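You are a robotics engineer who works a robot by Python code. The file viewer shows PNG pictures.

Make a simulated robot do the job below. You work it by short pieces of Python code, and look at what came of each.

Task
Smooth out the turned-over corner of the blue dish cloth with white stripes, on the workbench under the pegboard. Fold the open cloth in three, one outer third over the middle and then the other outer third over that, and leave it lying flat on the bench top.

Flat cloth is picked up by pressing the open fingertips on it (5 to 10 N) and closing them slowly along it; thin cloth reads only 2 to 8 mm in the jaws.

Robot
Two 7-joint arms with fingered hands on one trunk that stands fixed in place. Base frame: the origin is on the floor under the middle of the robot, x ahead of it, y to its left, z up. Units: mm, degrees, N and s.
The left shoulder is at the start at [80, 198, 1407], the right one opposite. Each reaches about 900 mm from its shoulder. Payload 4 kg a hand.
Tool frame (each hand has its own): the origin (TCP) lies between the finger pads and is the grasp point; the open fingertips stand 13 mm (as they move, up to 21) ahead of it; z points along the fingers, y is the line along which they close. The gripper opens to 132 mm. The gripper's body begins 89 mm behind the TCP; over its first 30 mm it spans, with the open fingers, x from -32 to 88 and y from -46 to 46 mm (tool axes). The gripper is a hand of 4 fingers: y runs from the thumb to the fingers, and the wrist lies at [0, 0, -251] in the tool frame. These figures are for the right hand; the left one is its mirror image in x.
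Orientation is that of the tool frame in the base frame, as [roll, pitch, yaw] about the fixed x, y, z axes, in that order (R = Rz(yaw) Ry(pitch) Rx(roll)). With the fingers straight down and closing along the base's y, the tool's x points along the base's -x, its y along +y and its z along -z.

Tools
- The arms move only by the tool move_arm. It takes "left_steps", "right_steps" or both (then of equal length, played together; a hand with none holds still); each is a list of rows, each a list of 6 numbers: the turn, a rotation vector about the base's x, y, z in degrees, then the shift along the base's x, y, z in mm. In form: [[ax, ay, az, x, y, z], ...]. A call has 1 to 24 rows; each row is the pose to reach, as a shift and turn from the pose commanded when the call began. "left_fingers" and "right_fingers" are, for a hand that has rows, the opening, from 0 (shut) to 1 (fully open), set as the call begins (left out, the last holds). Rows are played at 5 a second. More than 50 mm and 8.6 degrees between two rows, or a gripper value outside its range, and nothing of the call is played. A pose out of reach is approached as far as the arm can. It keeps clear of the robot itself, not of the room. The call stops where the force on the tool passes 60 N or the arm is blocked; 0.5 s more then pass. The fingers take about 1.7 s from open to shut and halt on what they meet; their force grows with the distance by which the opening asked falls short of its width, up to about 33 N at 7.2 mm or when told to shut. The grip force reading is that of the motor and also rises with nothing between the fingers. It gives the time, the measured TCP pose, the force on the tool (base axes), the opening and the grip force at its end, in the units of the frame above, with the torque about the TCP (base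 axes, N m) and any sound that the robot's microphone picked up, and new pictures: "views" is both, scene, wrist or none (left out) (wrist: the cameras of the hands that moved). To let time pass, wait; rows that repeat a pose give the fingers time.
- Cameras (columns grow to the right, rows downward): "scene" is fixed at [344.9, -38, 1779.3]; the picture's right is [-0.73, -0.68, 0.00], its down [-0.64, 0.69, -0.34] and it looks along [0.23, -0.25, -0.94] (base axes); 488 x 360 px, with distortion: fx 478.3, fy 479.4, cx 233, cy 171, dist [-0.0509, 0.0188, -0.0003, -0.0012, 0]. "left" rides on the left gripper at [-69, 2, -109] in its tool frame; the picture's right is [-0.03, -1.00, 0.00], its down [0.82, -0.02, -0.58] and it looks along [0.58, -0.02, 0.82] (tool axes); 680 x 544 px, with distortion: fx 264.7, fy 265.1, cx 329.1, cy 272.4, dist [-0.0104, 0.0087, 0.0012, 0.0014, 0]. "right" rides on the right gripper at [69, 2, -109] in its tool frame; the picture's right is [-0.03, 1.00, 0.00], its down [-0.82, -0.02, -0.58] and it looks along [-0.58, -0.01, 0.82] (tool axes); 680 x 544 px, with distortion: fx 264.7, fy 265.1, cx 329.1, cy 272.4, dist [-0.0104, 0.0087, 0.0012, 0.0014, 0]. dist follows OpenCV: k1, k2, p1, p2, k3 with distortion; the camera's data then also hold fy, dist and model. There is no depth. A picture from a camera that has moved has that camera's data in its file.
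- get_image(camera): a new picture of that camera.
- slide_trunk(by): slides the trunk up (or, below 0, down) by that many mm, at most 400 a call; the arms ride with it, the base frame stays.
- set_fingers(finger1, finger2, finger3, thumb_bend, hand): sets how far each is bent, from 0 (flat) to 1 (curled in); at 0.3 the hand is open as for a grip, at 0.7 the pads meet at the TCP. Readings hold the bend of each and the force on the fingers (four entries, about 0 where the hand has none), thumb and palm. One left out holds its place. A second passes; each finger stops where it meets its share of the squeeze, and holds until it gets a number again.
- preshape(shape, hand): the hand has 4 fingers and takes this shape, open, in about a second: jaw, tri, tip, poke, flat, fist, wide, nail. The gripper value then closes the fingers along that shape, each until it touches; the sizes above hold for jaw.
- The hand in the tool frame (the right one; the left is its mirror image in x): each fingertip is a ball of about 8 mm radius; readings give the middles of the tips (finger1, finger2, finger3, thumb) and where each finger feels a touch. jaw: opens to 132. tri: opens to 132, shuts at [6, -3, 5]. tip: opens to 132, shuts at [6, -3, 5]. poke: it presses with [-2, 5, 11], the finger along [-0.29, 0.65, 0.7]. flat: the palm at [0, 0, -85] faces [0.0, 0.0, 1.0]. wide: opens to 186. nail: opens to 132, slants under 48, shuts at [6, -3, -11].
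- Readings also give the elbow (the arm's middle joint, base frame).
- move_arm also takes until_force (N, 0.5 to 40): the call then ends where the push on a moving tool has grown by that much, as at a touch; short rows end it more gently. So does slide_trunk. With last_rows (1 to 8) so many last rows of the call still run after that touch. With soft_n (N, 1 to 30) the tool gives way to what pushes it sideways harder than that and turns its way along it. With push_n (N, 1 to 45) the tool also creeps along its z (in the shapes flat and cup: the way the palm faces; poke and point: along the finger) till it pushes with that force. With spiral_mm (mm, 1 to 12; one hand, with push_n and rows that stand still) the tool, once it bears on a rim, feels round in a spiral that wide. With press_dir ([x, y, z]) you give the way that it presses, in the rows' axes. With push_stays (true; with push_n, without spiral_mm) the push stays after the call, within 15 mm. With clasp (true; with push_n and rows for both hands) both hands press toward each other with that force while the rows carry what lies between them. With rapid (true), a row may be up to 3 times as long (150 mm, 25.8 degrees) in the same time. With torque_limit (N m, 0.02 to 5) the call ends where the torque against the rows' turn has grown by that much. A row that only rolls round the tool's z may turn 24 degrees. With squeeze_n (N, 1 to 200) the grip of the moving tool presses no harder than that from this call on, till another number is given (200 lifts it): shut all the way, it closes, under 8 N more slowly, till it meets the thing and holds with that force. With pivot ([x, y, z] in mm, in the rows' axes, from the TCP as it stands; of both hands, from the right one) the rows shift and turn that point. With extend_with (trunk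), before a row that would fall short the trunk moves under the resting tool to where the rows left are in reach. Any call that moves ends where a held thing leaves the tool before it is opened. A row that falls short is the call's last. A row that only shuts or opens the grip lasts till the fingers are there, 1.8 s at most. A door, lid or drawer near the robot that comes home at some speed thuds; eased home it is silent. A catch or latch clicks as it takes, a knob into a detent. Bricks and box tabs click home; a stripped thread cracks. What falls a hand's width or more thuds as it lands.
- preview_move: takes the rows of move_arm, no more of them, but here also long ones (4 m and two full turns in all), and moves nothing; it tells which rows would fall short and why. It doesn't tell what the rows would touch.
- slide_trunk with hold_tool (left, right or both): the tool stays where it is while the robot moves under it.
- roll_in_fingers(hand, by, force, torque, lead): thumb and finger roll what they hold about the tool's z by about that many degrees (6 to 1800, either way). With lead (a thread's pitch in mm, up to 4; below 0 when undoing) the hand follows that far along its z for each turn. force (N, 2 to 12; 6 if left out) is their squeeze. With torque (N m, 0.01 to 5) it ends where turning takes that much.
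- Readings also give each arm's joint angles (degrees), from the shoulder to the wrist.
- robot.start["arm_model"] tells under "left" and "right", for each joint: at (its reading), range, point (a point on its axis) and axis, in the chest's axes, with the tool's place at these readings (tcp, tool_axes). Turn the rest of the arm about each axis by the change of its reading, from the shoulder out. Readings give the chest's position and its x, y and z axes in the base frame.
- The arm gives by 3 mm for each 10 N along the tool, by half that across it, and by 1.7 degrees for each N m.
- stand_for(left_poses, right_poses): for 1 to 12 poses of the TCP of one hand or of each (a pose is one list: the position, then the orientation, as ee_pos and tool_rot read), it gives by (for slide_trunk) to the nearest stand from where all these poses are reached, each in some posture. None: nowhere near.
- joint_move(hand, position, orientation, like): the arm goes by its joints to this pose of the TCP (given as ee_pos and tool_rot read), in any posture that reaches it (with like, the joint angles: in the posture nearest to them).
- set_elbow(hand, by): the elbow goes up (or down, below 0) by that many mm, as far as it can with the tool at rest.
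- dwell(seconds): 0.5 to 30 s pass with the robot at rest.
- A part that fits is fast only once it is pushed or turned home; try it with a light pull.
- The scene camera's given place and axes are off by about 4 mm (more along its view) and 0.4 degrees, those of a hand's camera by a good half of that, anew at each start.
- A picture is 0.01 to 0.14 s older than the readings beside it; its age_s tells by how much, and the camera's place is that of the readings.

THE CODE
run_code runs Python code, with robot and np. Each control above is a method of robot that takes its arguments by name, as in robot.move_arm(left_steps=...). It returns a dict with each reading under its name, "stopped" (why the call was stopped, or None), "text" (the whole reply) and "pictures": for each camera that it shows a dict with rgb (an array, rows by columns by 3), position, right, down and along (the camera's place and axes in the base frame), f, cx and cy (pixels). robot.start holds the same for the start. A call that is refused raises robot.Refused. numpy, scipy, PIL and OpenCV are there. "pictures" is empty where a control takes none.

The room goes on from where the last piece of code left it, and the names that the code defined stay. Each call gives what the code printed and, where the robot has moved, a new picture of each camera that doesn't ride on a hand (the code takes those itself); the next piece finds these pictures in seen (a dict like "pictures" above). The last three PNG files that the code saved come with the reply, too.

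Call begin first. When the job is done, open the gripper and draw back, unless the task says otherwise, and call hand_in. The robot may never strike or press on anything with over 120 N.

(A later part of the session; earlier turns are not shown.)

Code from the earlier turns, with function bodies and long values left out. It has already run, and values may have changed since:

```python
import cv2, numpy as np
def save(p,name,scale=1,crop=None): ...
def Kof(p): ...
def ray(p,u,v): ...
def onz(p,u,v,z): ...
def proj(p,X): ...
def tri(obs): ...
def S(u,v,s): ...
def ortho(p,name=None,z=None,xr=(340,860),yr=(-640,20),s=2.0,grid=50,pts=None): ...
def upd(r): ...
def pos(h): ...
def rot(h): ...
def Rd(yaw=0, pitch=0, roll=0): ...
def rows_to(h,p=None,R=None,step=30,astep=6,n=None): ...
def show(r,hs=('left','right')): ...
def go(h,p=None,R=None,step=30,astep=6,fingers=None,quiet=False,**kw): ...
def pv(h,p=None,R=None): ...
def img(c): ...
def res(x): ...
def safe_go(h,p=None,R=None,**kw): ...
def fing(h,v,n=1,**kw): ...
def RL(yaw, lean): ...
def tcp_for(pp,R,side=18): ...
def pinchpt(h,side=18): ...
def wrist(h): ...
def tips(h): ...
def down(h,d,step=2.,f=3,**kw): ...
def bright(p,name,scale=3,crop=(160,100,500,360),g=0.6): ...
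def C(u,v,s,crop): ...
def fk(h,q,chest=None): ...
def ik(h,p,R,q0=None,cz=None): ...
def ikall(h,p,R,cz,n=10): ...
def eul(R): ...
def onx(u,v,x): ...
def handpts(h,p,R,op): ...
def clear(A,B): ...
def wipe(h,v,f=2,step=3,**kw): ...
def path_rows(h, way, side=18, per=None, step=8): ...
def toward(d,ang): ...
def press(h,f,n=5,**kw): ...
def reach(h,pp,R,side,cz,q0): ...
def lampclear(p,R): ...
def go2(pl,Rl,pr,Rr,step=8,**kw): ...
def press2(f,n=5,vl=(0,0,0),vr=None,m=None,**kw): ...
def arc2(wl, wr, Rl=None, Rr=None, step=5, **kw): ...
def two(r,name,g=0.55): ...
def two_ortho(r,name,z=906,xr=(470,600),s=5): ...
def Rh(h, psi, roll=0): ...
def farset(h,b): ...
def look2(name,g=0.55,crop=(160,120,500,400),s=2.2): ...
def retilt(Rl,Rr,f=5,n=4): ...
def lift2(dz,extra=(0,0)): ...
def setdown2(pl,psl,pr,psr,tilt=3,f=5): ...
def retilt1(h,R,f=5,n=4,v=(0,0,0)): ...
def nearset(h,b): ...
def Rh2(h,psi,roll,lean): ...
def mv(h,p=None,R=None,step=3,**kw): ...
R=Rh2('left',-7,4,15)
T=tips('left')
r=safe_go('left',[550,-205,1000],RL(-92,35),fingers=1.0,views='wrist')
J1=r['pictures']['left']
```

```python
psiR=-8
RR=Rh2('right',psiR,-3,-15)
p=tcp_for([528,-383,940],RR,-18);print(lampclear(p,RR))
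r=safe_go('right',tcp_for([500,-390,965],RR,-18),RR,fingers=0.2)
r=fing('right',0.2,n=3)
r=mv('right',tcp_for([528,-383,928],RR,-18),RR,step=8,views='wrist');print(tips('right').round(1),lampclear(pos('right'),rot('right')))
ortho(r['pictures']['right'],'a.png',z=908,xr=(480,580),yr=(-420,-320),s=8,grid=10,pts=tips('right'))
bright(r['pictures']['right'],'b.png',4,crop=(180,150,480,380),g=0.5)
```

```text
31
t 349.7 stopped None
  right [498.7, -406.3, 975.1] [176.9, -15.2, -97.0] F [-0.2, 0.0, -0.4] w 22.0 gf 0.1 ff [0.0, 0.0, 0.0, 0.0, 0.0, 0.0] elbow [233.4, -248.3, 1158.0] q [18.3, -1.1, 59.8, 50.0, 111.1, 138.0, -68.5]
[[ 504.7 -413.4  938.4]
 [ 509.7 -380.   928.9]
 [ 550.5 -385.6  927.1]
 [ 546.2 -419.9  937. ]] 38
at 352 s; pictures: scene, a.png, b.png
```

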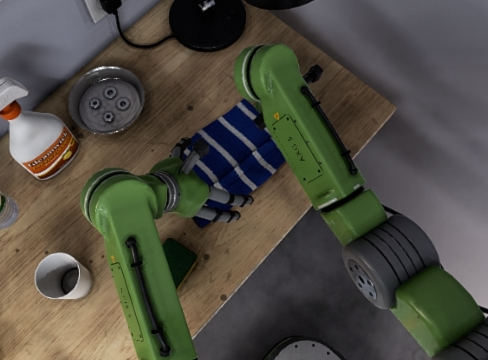

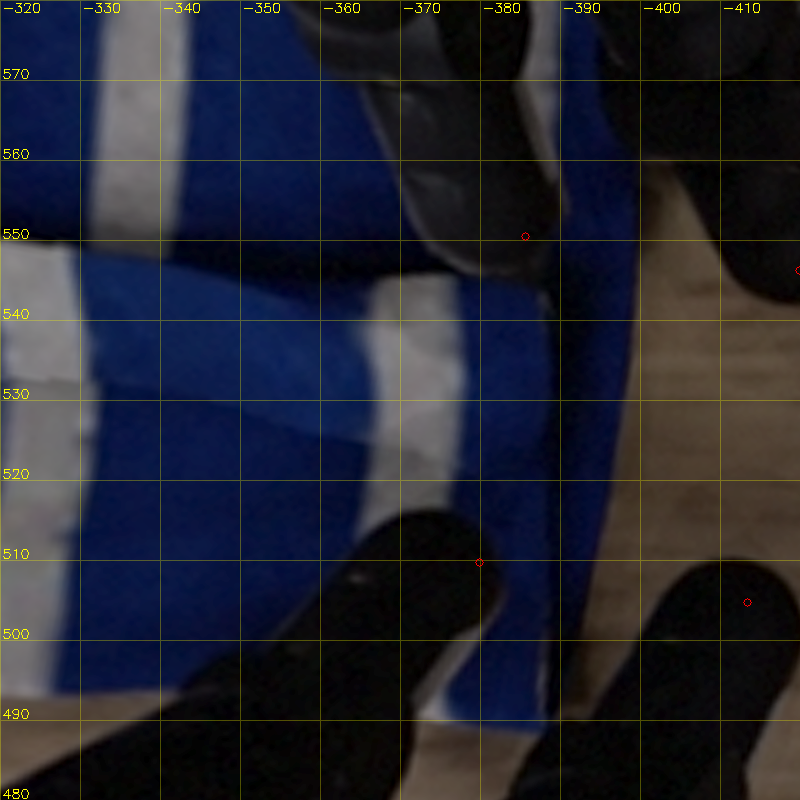

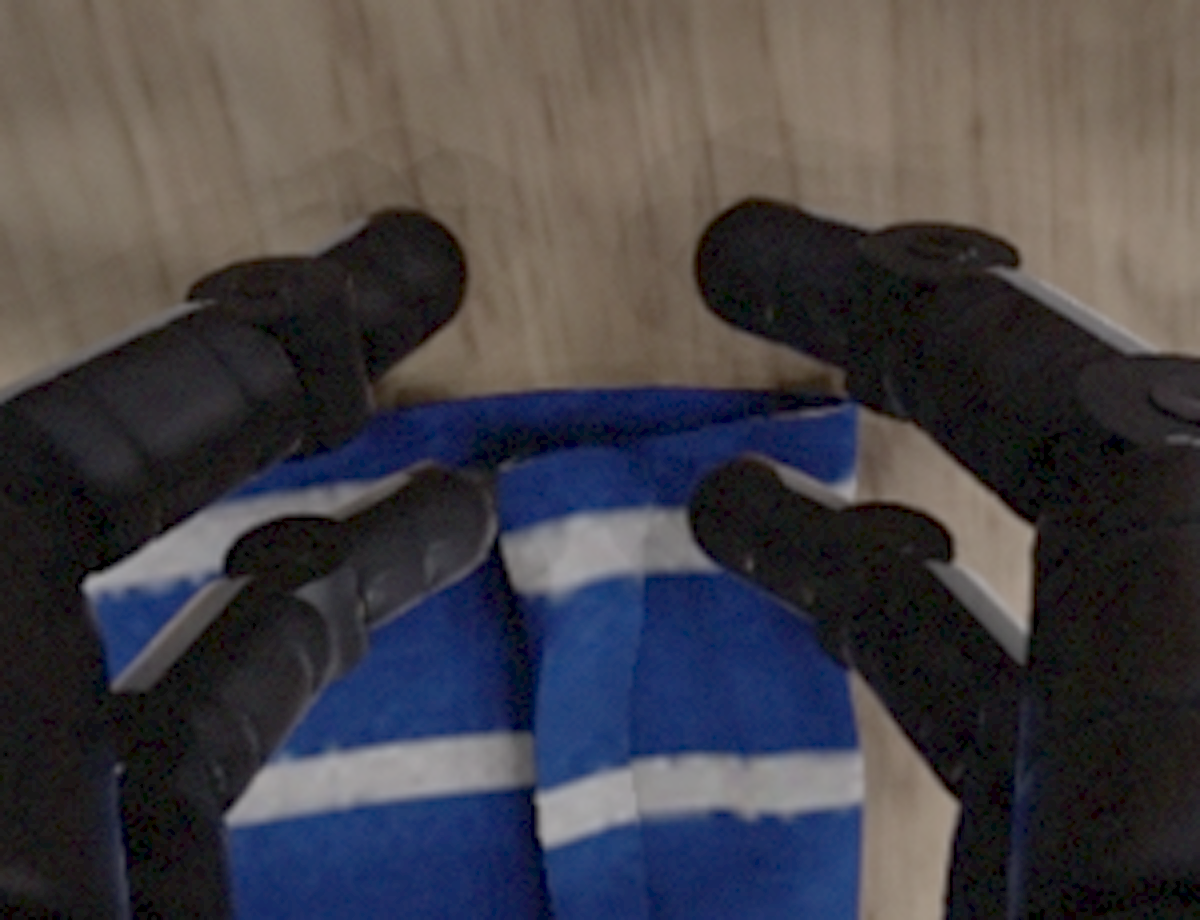

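```python
RR=Rh2('right',psiR,-4,-15)
r=mv('right',tcp_for([528,-377.5,921],RR,-18),RR,step=4)
r=down('right',14,1,1.5)
r=press('right',2.5,4,views='wrist');show(r,['right']);print(tips('right').round(1))
bright(r['pictures']['right'],'a.png',5,crop=(210,190,450,390),g=0.45)
```

```text
t 356.7 stopped None
  right [526.2, -392.4, 921.6] [175.8, -14.7, -96.7] F [0.0, 0.8, 3.7] w 25.7 gf 0.2 ff [0.0, 0.0, 2.4, 0.0, 0.0, 0.1] elbow [254.8, -246.6, 1144.4] q [16.0, 8.3, 45.4, 47.1, 119.0, 127.8, -57.3]
[[ 502.8 -407.3  922.5]
 [ 507.3 -373.8  913.2]
 [ 548.1 -379.   910.6]
 [ 544.3 -413.4  920.3]]
at 357 s; pictures: scene, a.png
```

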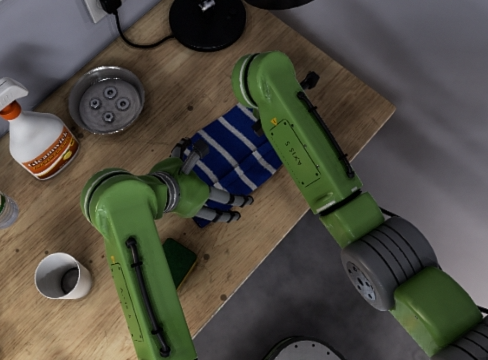

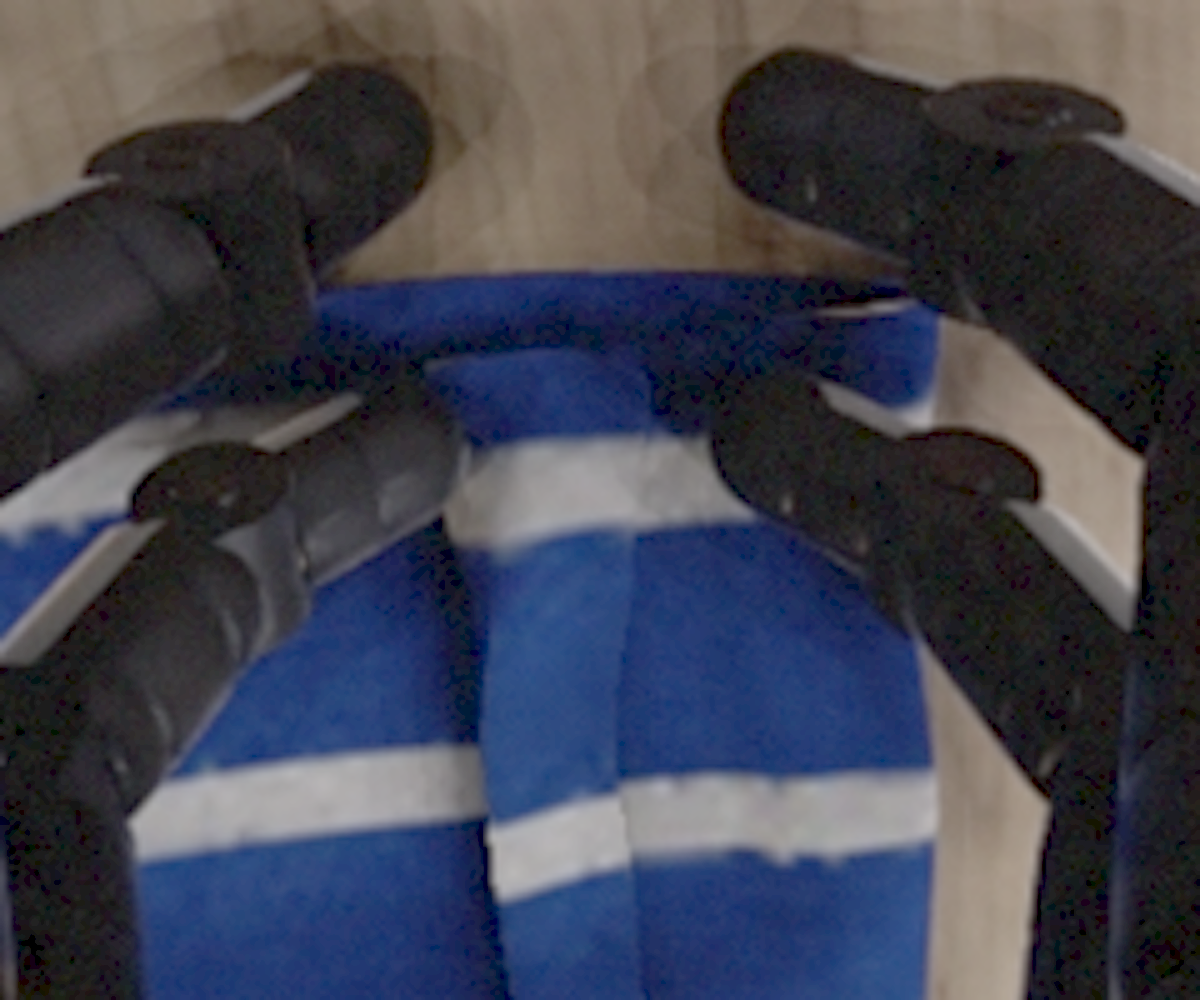

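```python
r=mv('right',pos('right')+[1,0,12],RR,step=3,views='wrist')
ortho(r['pictures']['right'],'a.png',z=909,xr=(490,570),yr=(-410,-330),s=8,grid=10,pts=tips('right'))
r=mv('right',tcp_for([522,-376.5,922],RR,-18),RR,step=3)
r=down('right',14,1,1.5)
r=press('right',2.5,4,views='wrist');show(r,['right']);print(tips('right').round(1))
bright(r['pictures']['right'],'b.png',5,crop=(210,190,450,390),g=0.45)
```

```text
t 362.6 stopped None
  right [520.6, -393.9, 921.3] [175.8, -15.2, -97.3] F [0.5, -0.8, 3.1] w 25.9 gf 0.0 ff [0.0, 0.0, 0.1, 0.0, 0.1, 0.1] elbow [250.1, -245.9, 1142.0] q [15.8, 6.8, 46.3, 48.0, 118.0, 128.5, -57.3]
[[ 497.  -408.6  922.3]
 [ 501.9 -375.1  912.8]
 [ 542.6 -380.8  910.6]
 [ 538.5 -415.1  920.2]]
at 363 s; pictures: scene, a.png, b.png
```

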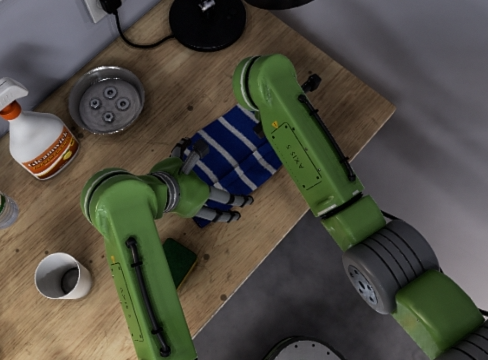

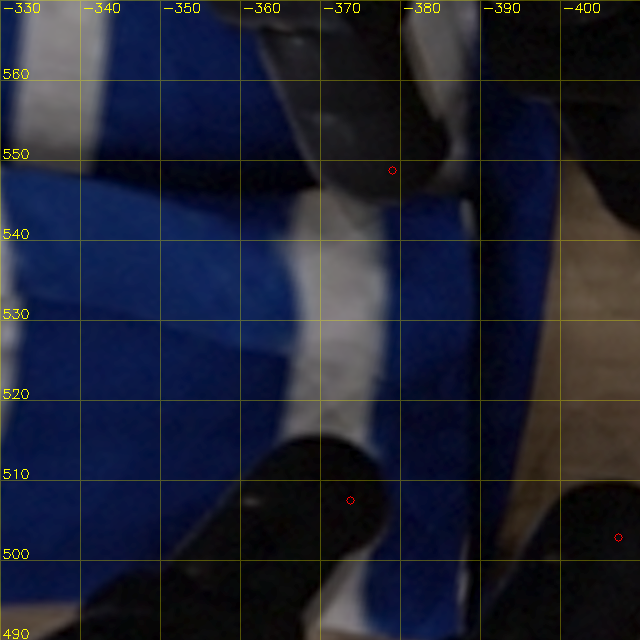

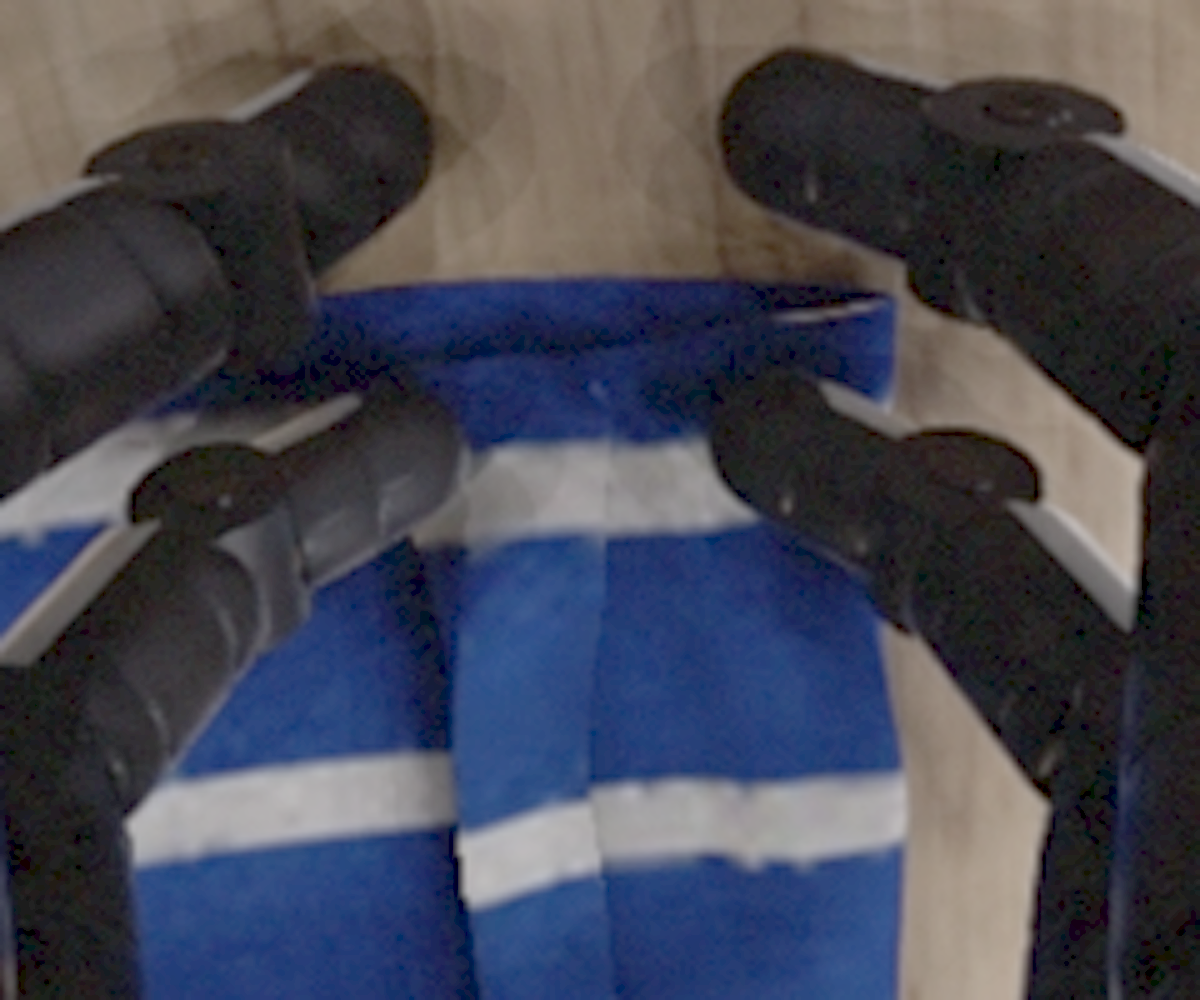

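```python
r=mv('right',pos('right')+[-3,0,14],RR,step=4)
r=mv('right',pos('right')+[-40,0,25],RR,step=10)
psiL=-10
RLs=Rh2('left',psiL,-4.5,15)
r=safe_go('left',tcp_for([556,-157,950],RLs),RLs,fingers=0.17)
r=fing('left',0.17,n=5)
r=mv('left',tcp_for([556,-157,926],RLs),RLs,step=5,views='wrist');print(tips('left').round(1))
ortho(r['pictures']['left'],'a.png',z=909,xr=(510,600),yr=(-220,-120),s=8,grid=10,pts=tips('left'))
for ll in (15,25,35,45):
    Rl=Rh2('left',psiL,0,ll);A=handpts('left',tcp_for([575,-157,922],Rl),Rl,0.0)
    print(ll,[(y,round(clear(A,handpts('right',tcp_for([555,y,912],RR,-18),RR,0.1)))) for y in (-220,-240,-260,-280,-300)])
```

```text
t 366.4 stopped None
  left [552.6, -174.7, 959.7] [-175.5, 14.9, 81.1] F [0.4, 0.1, 0.4] w 63.6 gf 0.1 ff [0.1, 0.0, 0.0, 0.1, 0.0, 0.0] elbow [320.4, 50.1, 1219.1] q [-31.8, 42.8, 21.7, 29.8, 52.5, -112.8, 60.2]
[[ 571.6 -194.6  935. ]
 [ 577.  -160.3  925.5]
 [ 540.4 -153.7  929.8]
 [ 534.7 -189.6  939. ]]
15 [(-220, -55), (-240, -54), (-260, -40), (-280, -23), (-300, -4)]
25 [(-220, -58), (-240, -41), (-260, -21), (-280, -1), (-300, 18)]
35 [(-220, -36), (-240, -16), (-260, 3), (-280, 23), (-300, 42)]
45 [(-220, -11), (-240, 9), (-260, 29), (-280, 48), (-300, 66)]
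at 369 s; pictures: scene, a.png
```

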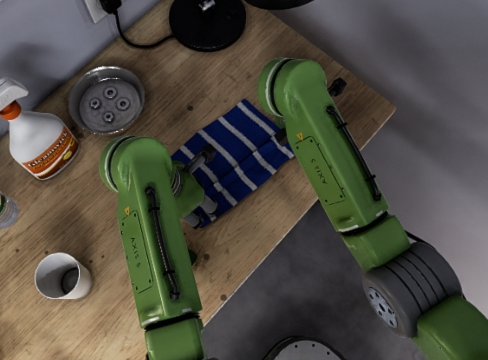

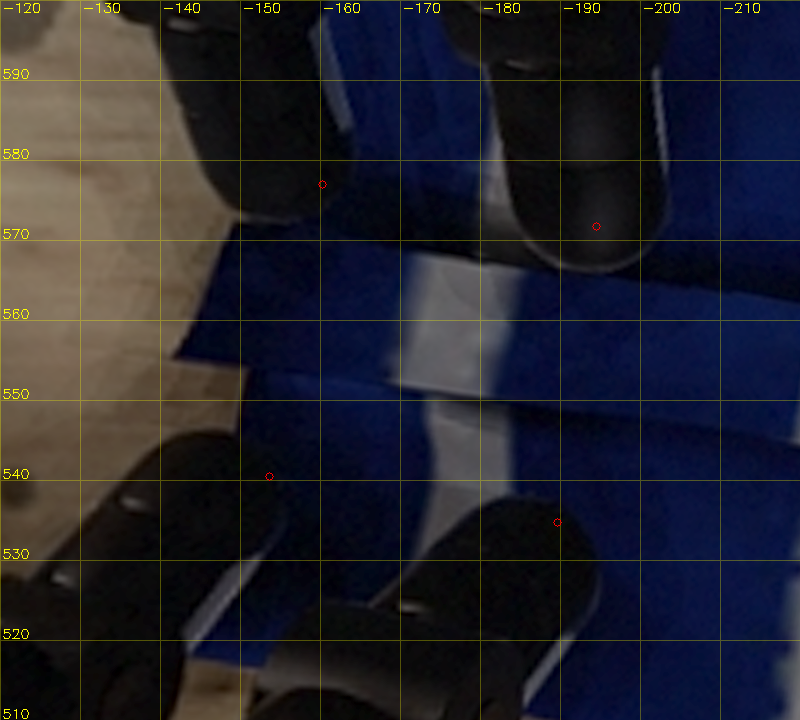

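```python
RLs=Rh2('left',psiL,-4,38)
r=mv('left',tcp_for([554.5,-159,927],RLs),RLs,step=5)
r=mv('left',tcp_for([554.5,-159,923],RLs),RLs,step=5);print(tips('left').round(1))
r=down('left',16,1,1.5)
r=press('left',2.5,4,views='wrist');show(r,['left']);print(tips('left').round(1))
bright(r['pictures']['left'],'a.png',5,crop=(200,170,440,370),g=0.5)
r=press('left',2.5,5,left_fingers=0.11,views='wrist');show(r,['left']);print(tips('left').round(1))
bright(r['pictures']['left'],'b.png',5,crop=(200,170,440,370),g=0.5)
r=press('left',2.5,6,left_fingers=0.06,views='wrist');show(r,['left']);print(tips('left').round(1))
bright(r['pictures']['left'],'c.png',5,crop=(200,170,440,370),g=0.5)
```

```text
[[ 571.7 -191.1  943.5]
 [ 575.1 -163.1  921.1]
 [ 538.5 -156.   924.9]
 [ 534.9 -185.6  947.7]]
t 375.4 stopped None
  left [554.8, -169.4, 925.8] [-174.9, 38.1, 83.0] F [0.0, -0.2, 3.0] w 22.4 gf 0.1 ff [0.0, 2.2, 0.0, 0.1, 0.0, 0.1] elbow [313.2, 99.1, 1171.0] q [-22.9, 35.0, 18.8, 33.9, 69.2, -100.4, 42.0]
[[ 570.4 -189.7  931.3]
 [ 573.5 -162.   909.6]
 [ 537.2 -154.7  912.6]
 [ 533.6 -184.2  935.4]]
t 377.0 stopped None
  left [554.5, -169.0, 925.6] [-174.9, 38.1, 83.0] F [-1.1, 1.3, 4.1] w 14.8 gf 0.1 ff [0.0, 2.4, 0.0, 0.0, 0.2, 0.0] elbow [313.2, 99.1, 1171.0] q [-22.8, 34.9, 18.9, 34.0, 69.3, -100.4, 41.9]
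[[ 566.8 -188.1  931.8]
 [ 570.3 -160.5  909.3]
 [ 540.1 -154.8  912. ]
 [ 537.6 -184.9  934.1]]
t 379.1 stopped None
  left [553.8, -170.3, 926.1] [-175.0, 38.0, 83.1] F [-1.3, 0.9, 2.7] w 8.2 gf 0.0 ff [0.1, 2.2, 0.0, 0.0, 0.0, 0.0] elbow [313.2, 99.1, 1171.0] q [-22.9, 34.9, 18.9, 33.9, 69.2, -100.4, 42.0]
[[ 563.4 -189.7  932.4]
 [ 564.6 -161.7  909.7]
 [ 540.3 -157.8  911.8]
 [ 539.4 -185.8  935.4]]
at 379 s; pictures: scene, a.png, b.png, c.png
```

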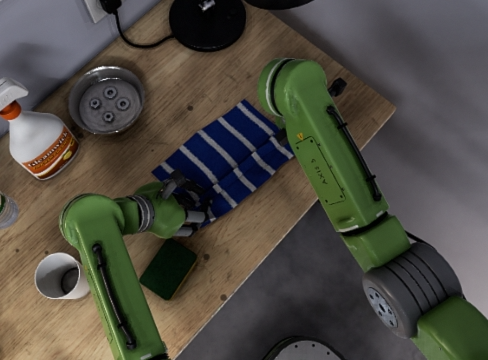

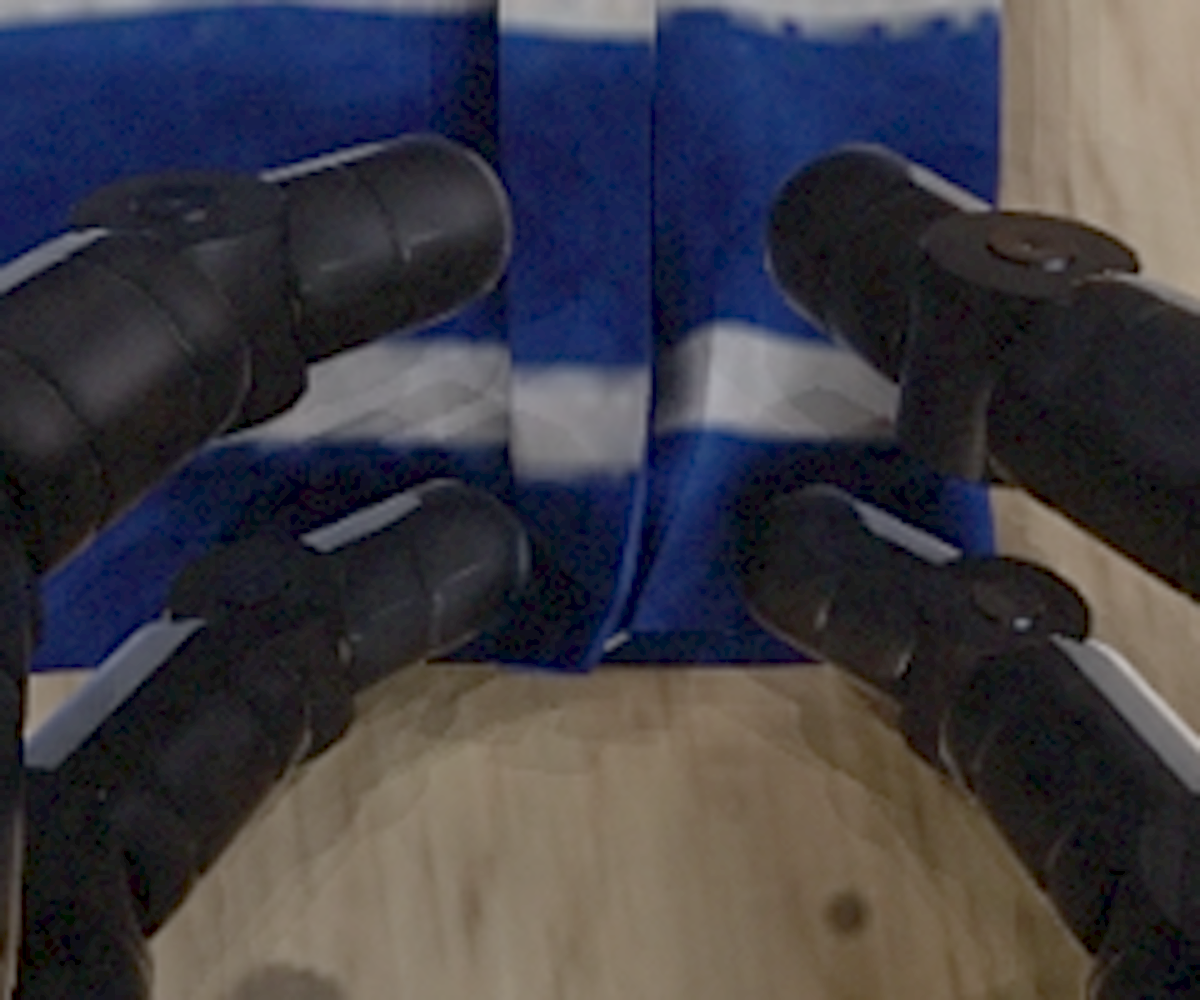

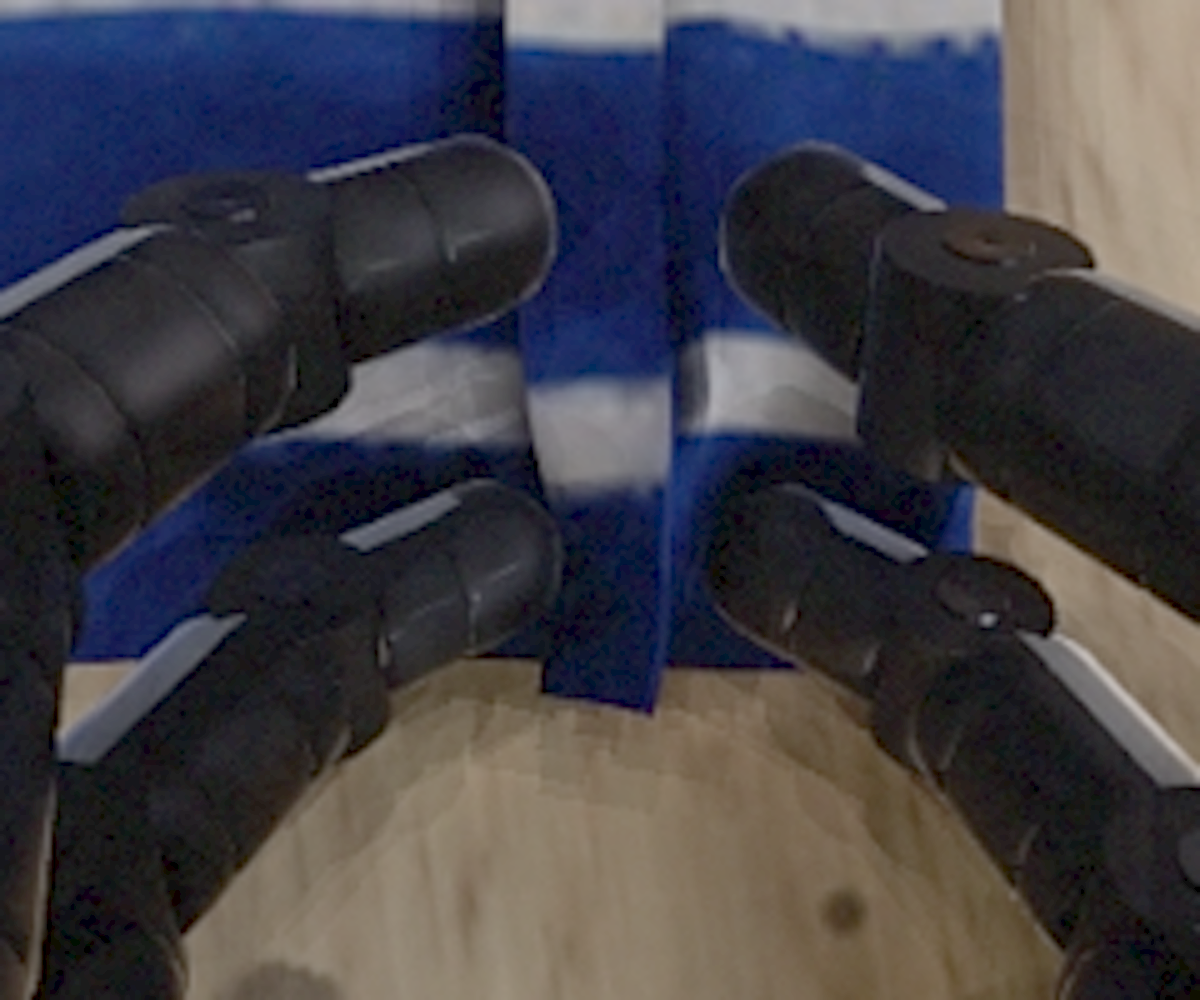

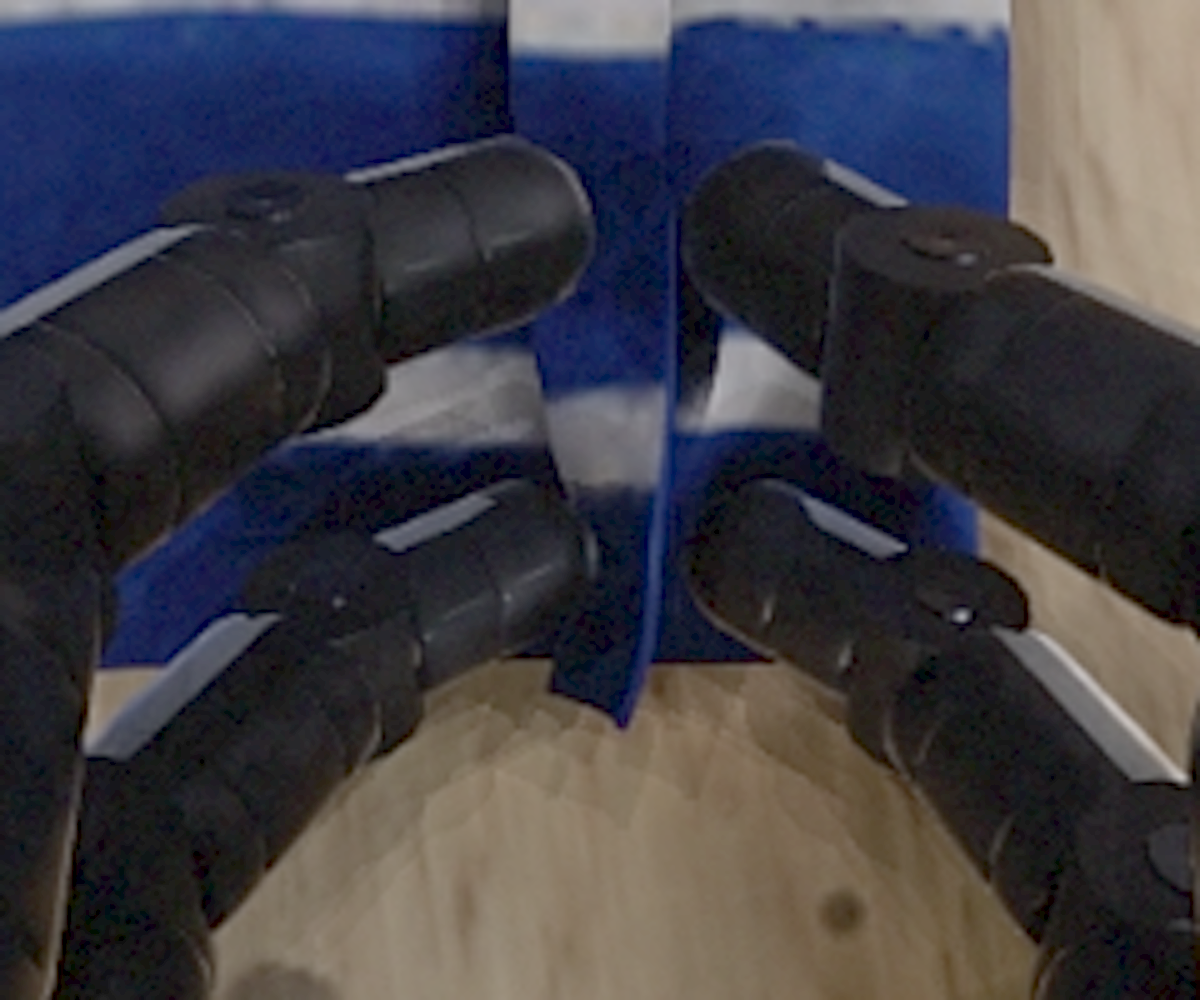

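```python
RLs=Rh2('left',psiL,0,38)
r=mv('left',tcp_for(pinchpt('left')+[0,0,4.5],RLs),RLs,step=2,views='wrist');print(tips('left').round(1))
bright(r['pictures']['left'],'a.png',5,crop=(200,170,440,370),g=0.5)
r=upd(robot.move_arm(left_steps=[[0]*6]*6,left_fingers=0,squeeze_n=4,views='wrist'));show(r,['left']);print(tips('left').round(1))
bright(r['pictures']['left'],'b.png',5,crop=(200,170,440,370),g=0.5)
```

```text
[[ 561.4 -190.2  936.3]
 [ 567.9 -162.4  913.6]
 [ 541.7 -157.7  913.7]
 [ 537.3 -186.2  937.6]]
t 381.8 stopped None
  left [552.3, -170.6, 929.2] [-179.9, 38.1, 79.8] F [-0.2, -0.8, 0.6] w 0.0 gf 4.0 ff [0.1, 0.0, 0.1, 0.0, 0.1, 0.0] elbow [294.0, 104.0, 1157.1] q [-23.2, 29.1, 22.6, 39.5, 68.0, -99.6, 41.7]
[[ 556.3 -189.9  934.9]
 [ 563.6 -163.1  912.4]
 [ 546.  -159.2  912.9]
 [ 545.  -187.8  935.8]]
at 382 s; pictures: scene, a.png, b.png
```

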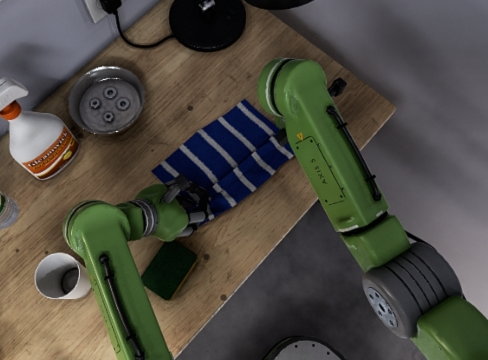

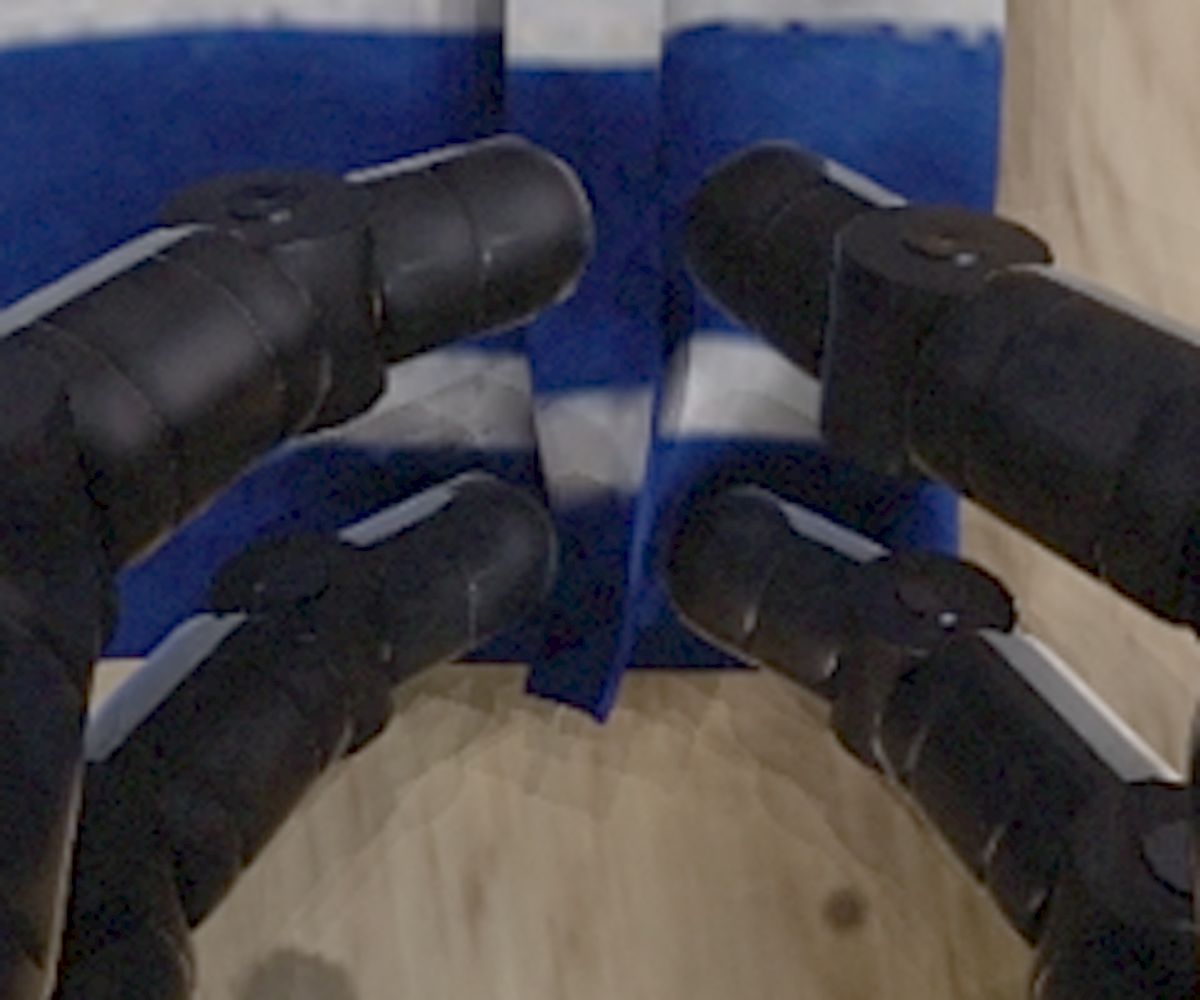

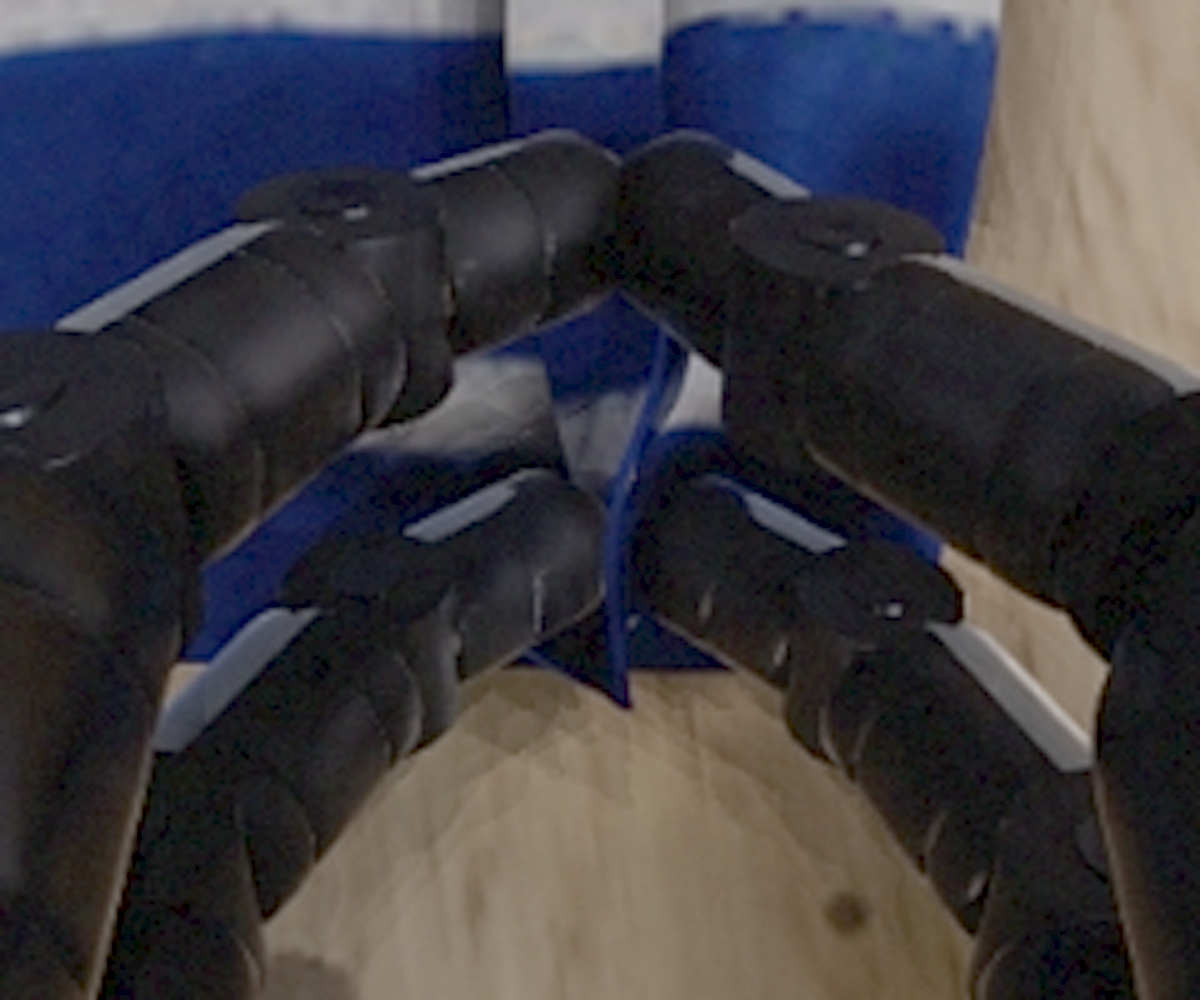

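```python
r=mv('left',pos('left')+[12,-1,12],RLs,step=2,views='wrist');show(r,['left']);print(tips('left').round(1))
bright(r['pictures']['left'],'a.png',2.6,crop=(150,0,520,380),g=0.55)
RR=Rh2('right',-6,0,-15)
r=mv('right',tcp_for([515,-320,950],RR,-18),RR,step=12,views='wrist')
bright(r['pictures']['right'],'b.png',4,crop=(180,200,480,430),g=0.5)
```

```text
t 386.3 stopped None
  left [566.6, -171.1, 941.4] [-179.9, 38.1, 79.8] F [0.0, -0.1, -0.1] w 0.0 gf 4.1 ff [0.0, 0.0, 0.1, 0.0, 0.1, 0.1] elbow [305.9, 101.4, 1171.7] q [-22.8, 32.7, 21.4, 37.0, 68.2, -99.9, 41.3]
[[ 570.6 -190.4  947.1]
 [ 577.9 -163.6  924.6]
 [ 560.3 -159.7  925.1]
 [ 559.3 -188.3  948. ]]
at 389 s; pictures: scene, a.png, b.png
```

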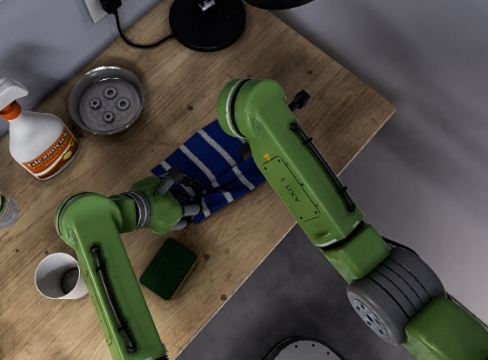

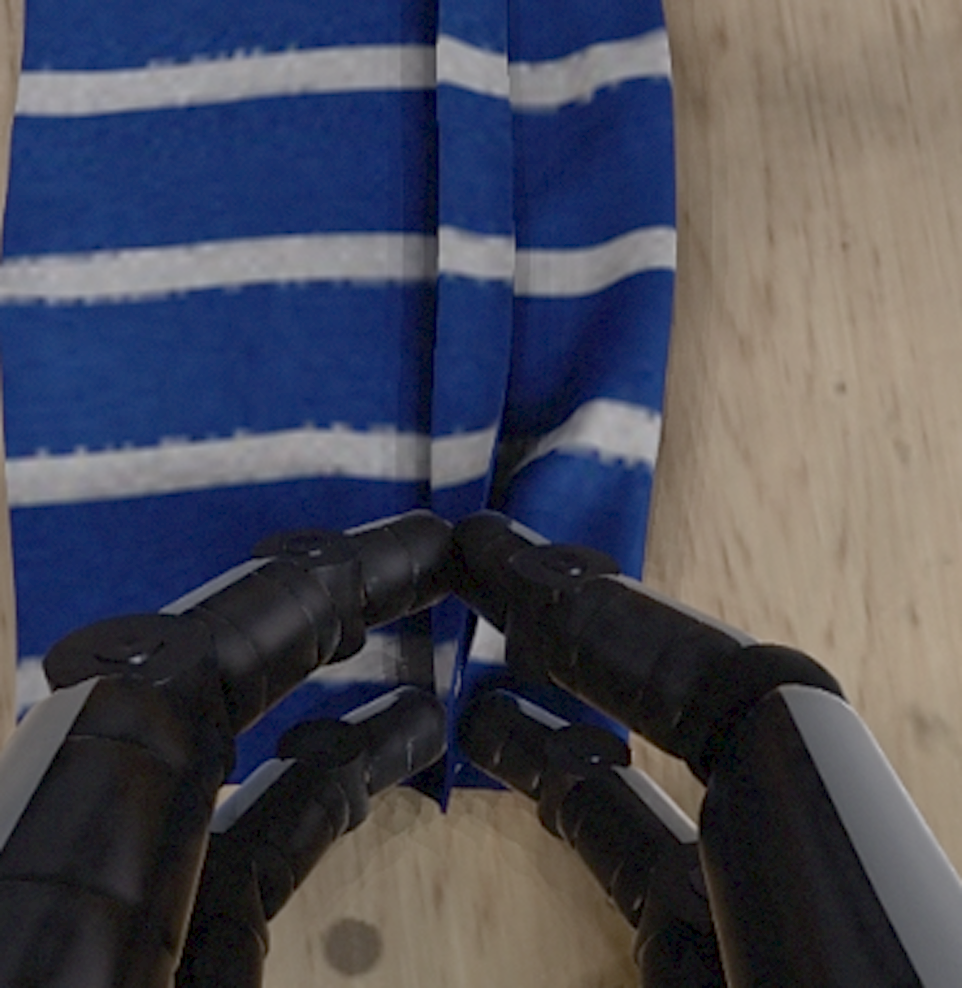

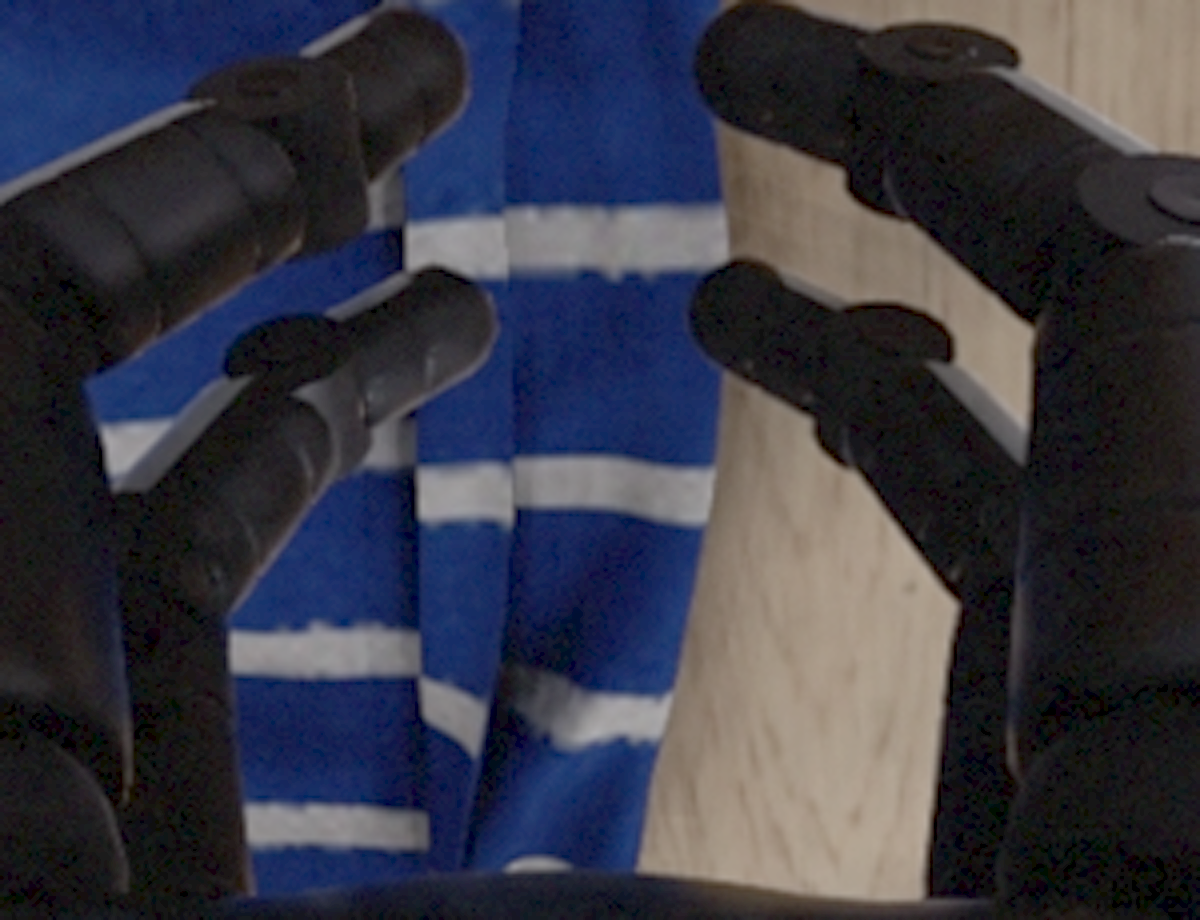

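```python
M1=img('left');M2=img('right')
cl=(150,0);cr=(180,200)
for n,a,b in [('s3 -y edge',(514,238),(514,462)),('s3 +y edge',(514,282),(514,526)),('s2 -y edge',(499,427),(490,702)),('s2 +y edge',(491,470),(479,762)),('s3 hinge',(438,272),(419,522)),('s2 hinge',(432,488),(422,718)),('s3 apex',(674,268),(711,526)),('s2 flap ridge',(600,400),(575,695)),('s4 edge',(510,97),(507,278))]:
    X,e=tri([(M1,*C(*a,2.6,cl)),(M2,*C(*b,4,cr))]);print(n,X.round(1),np.round(e,1))
A=handpts('left',pos('left'),rot('left'),0)
for ln in (-15,-10):
    R_=Rh2('right',-8,0,ln);print(ln,[(y,round(clear(A,handpts('right',tcp_for([545,y,913],R_,-18),R_,0.15)))) for y in (-230,-240,-250,-260,-270)])
```

```text
s3 -y edge [ 536.9 -277.6  908.7] [0.2 0.2]
s3 +y edge [ 538.9 -265.2  910.8] [0.4 0.4]
s2 -y edge [ 549.  -228.5  915.5] [0.1 0.1]
s2 +y edge [ 552.7 -217.4  919.2] [0.1 0.1]
s3 hinge [ 556.5 -269.2  912.2] [0.5 0.5]
s2 hinge [ 565.9 -219.6  907.8] [0.3 0.3]
s3 apex [ 501.5 -261.8  912.9] [0.1 0.1]
s2 flap ridge [ 528.8 -230.3  919.3] [2.7 2.7]
s4 edge [ 532.2 -313.9  908.1] [0.1 0.1]
-15 [(-230, -19), (-240, -10), (-250, -1), (-260, 9), (-270, 19)]
-10 [(-230, -5), (-240, 4), (-250, 14), (-260, 23), (-270, 33)]
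at 391 s; pictures: none, as the robot has not moved
```

```python
RLs=Rh2('left',psiL,0,46)
r=mv('left',tcp_for(pinchpt('left')+[3,0,4],RLs),RLs,step=3)
A=handpts('left',pos('left'),rot('left'),0)
RR=Rh2('right',-8,0,-14)
pp=np.array([527+17.5,-247-2.4,913])
print(clear(A,handpts('right',tcp_for(pp,RR,-18),RR,0.15)),clear(A,handpts('right',tcp_for(pp+[0,0,25],RR,-18),RR,0.15)),clear(A,handpts('right',tcp_for(pp+[16,0,0],RR,-18),RR,0.15)))
r=fing('right',0.15,n=4)
r=mv('right',tcp_for(pp+[0,0,24],RR,-18),RR,step=8,views='wrist');show(r);print(tips('right').round(1))
bright(r['pictures']['right'],'a.png',4,crop=(180,200,480,430),g=0.5)
bright(img('left'),'b.png',2.6,crop=(150,0,520,380),g=0.55)
```

```text
21.02613759885925 24.975610698640608 17.997224382856302
t 398.5 stopped None
  left [569.1, -169.6, 946.7] [180.0, 45.9, 80.2] F [-0.8, 0.6, 0.5] w 0.0 gf 4.1 ff [0.0, 0.0, 0.0, 0.1, 0.1, 0.0] elbow [307.4, 115.4, 1163.1] q [-20.0, 32.0, 20.2, 36.9, 75.6, -98.3, 36.4]
  right [542.2, -263.6, 944.6] [179.8, -14.1, -97.7] F [-0.1, 0.1, 0.5] w 18.7 gf 0.0 ff [0.1, 0.1, 0.0, 0.0, 0.0, 0.0] elbow [244.0, -199.7, 1145.0] q [0.6, 2.8, 50.6, 52.6, 113.6, 136.9, -48.8]
[[ 521.3 -279.   944.1]
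 [ 527.1 -244.7  934.8]
 [ 562.3 -248.8  936. ]
 [ 558.1 -284.8  943.9]]
at 400 s; pictures: scene, a.png, b.png
```

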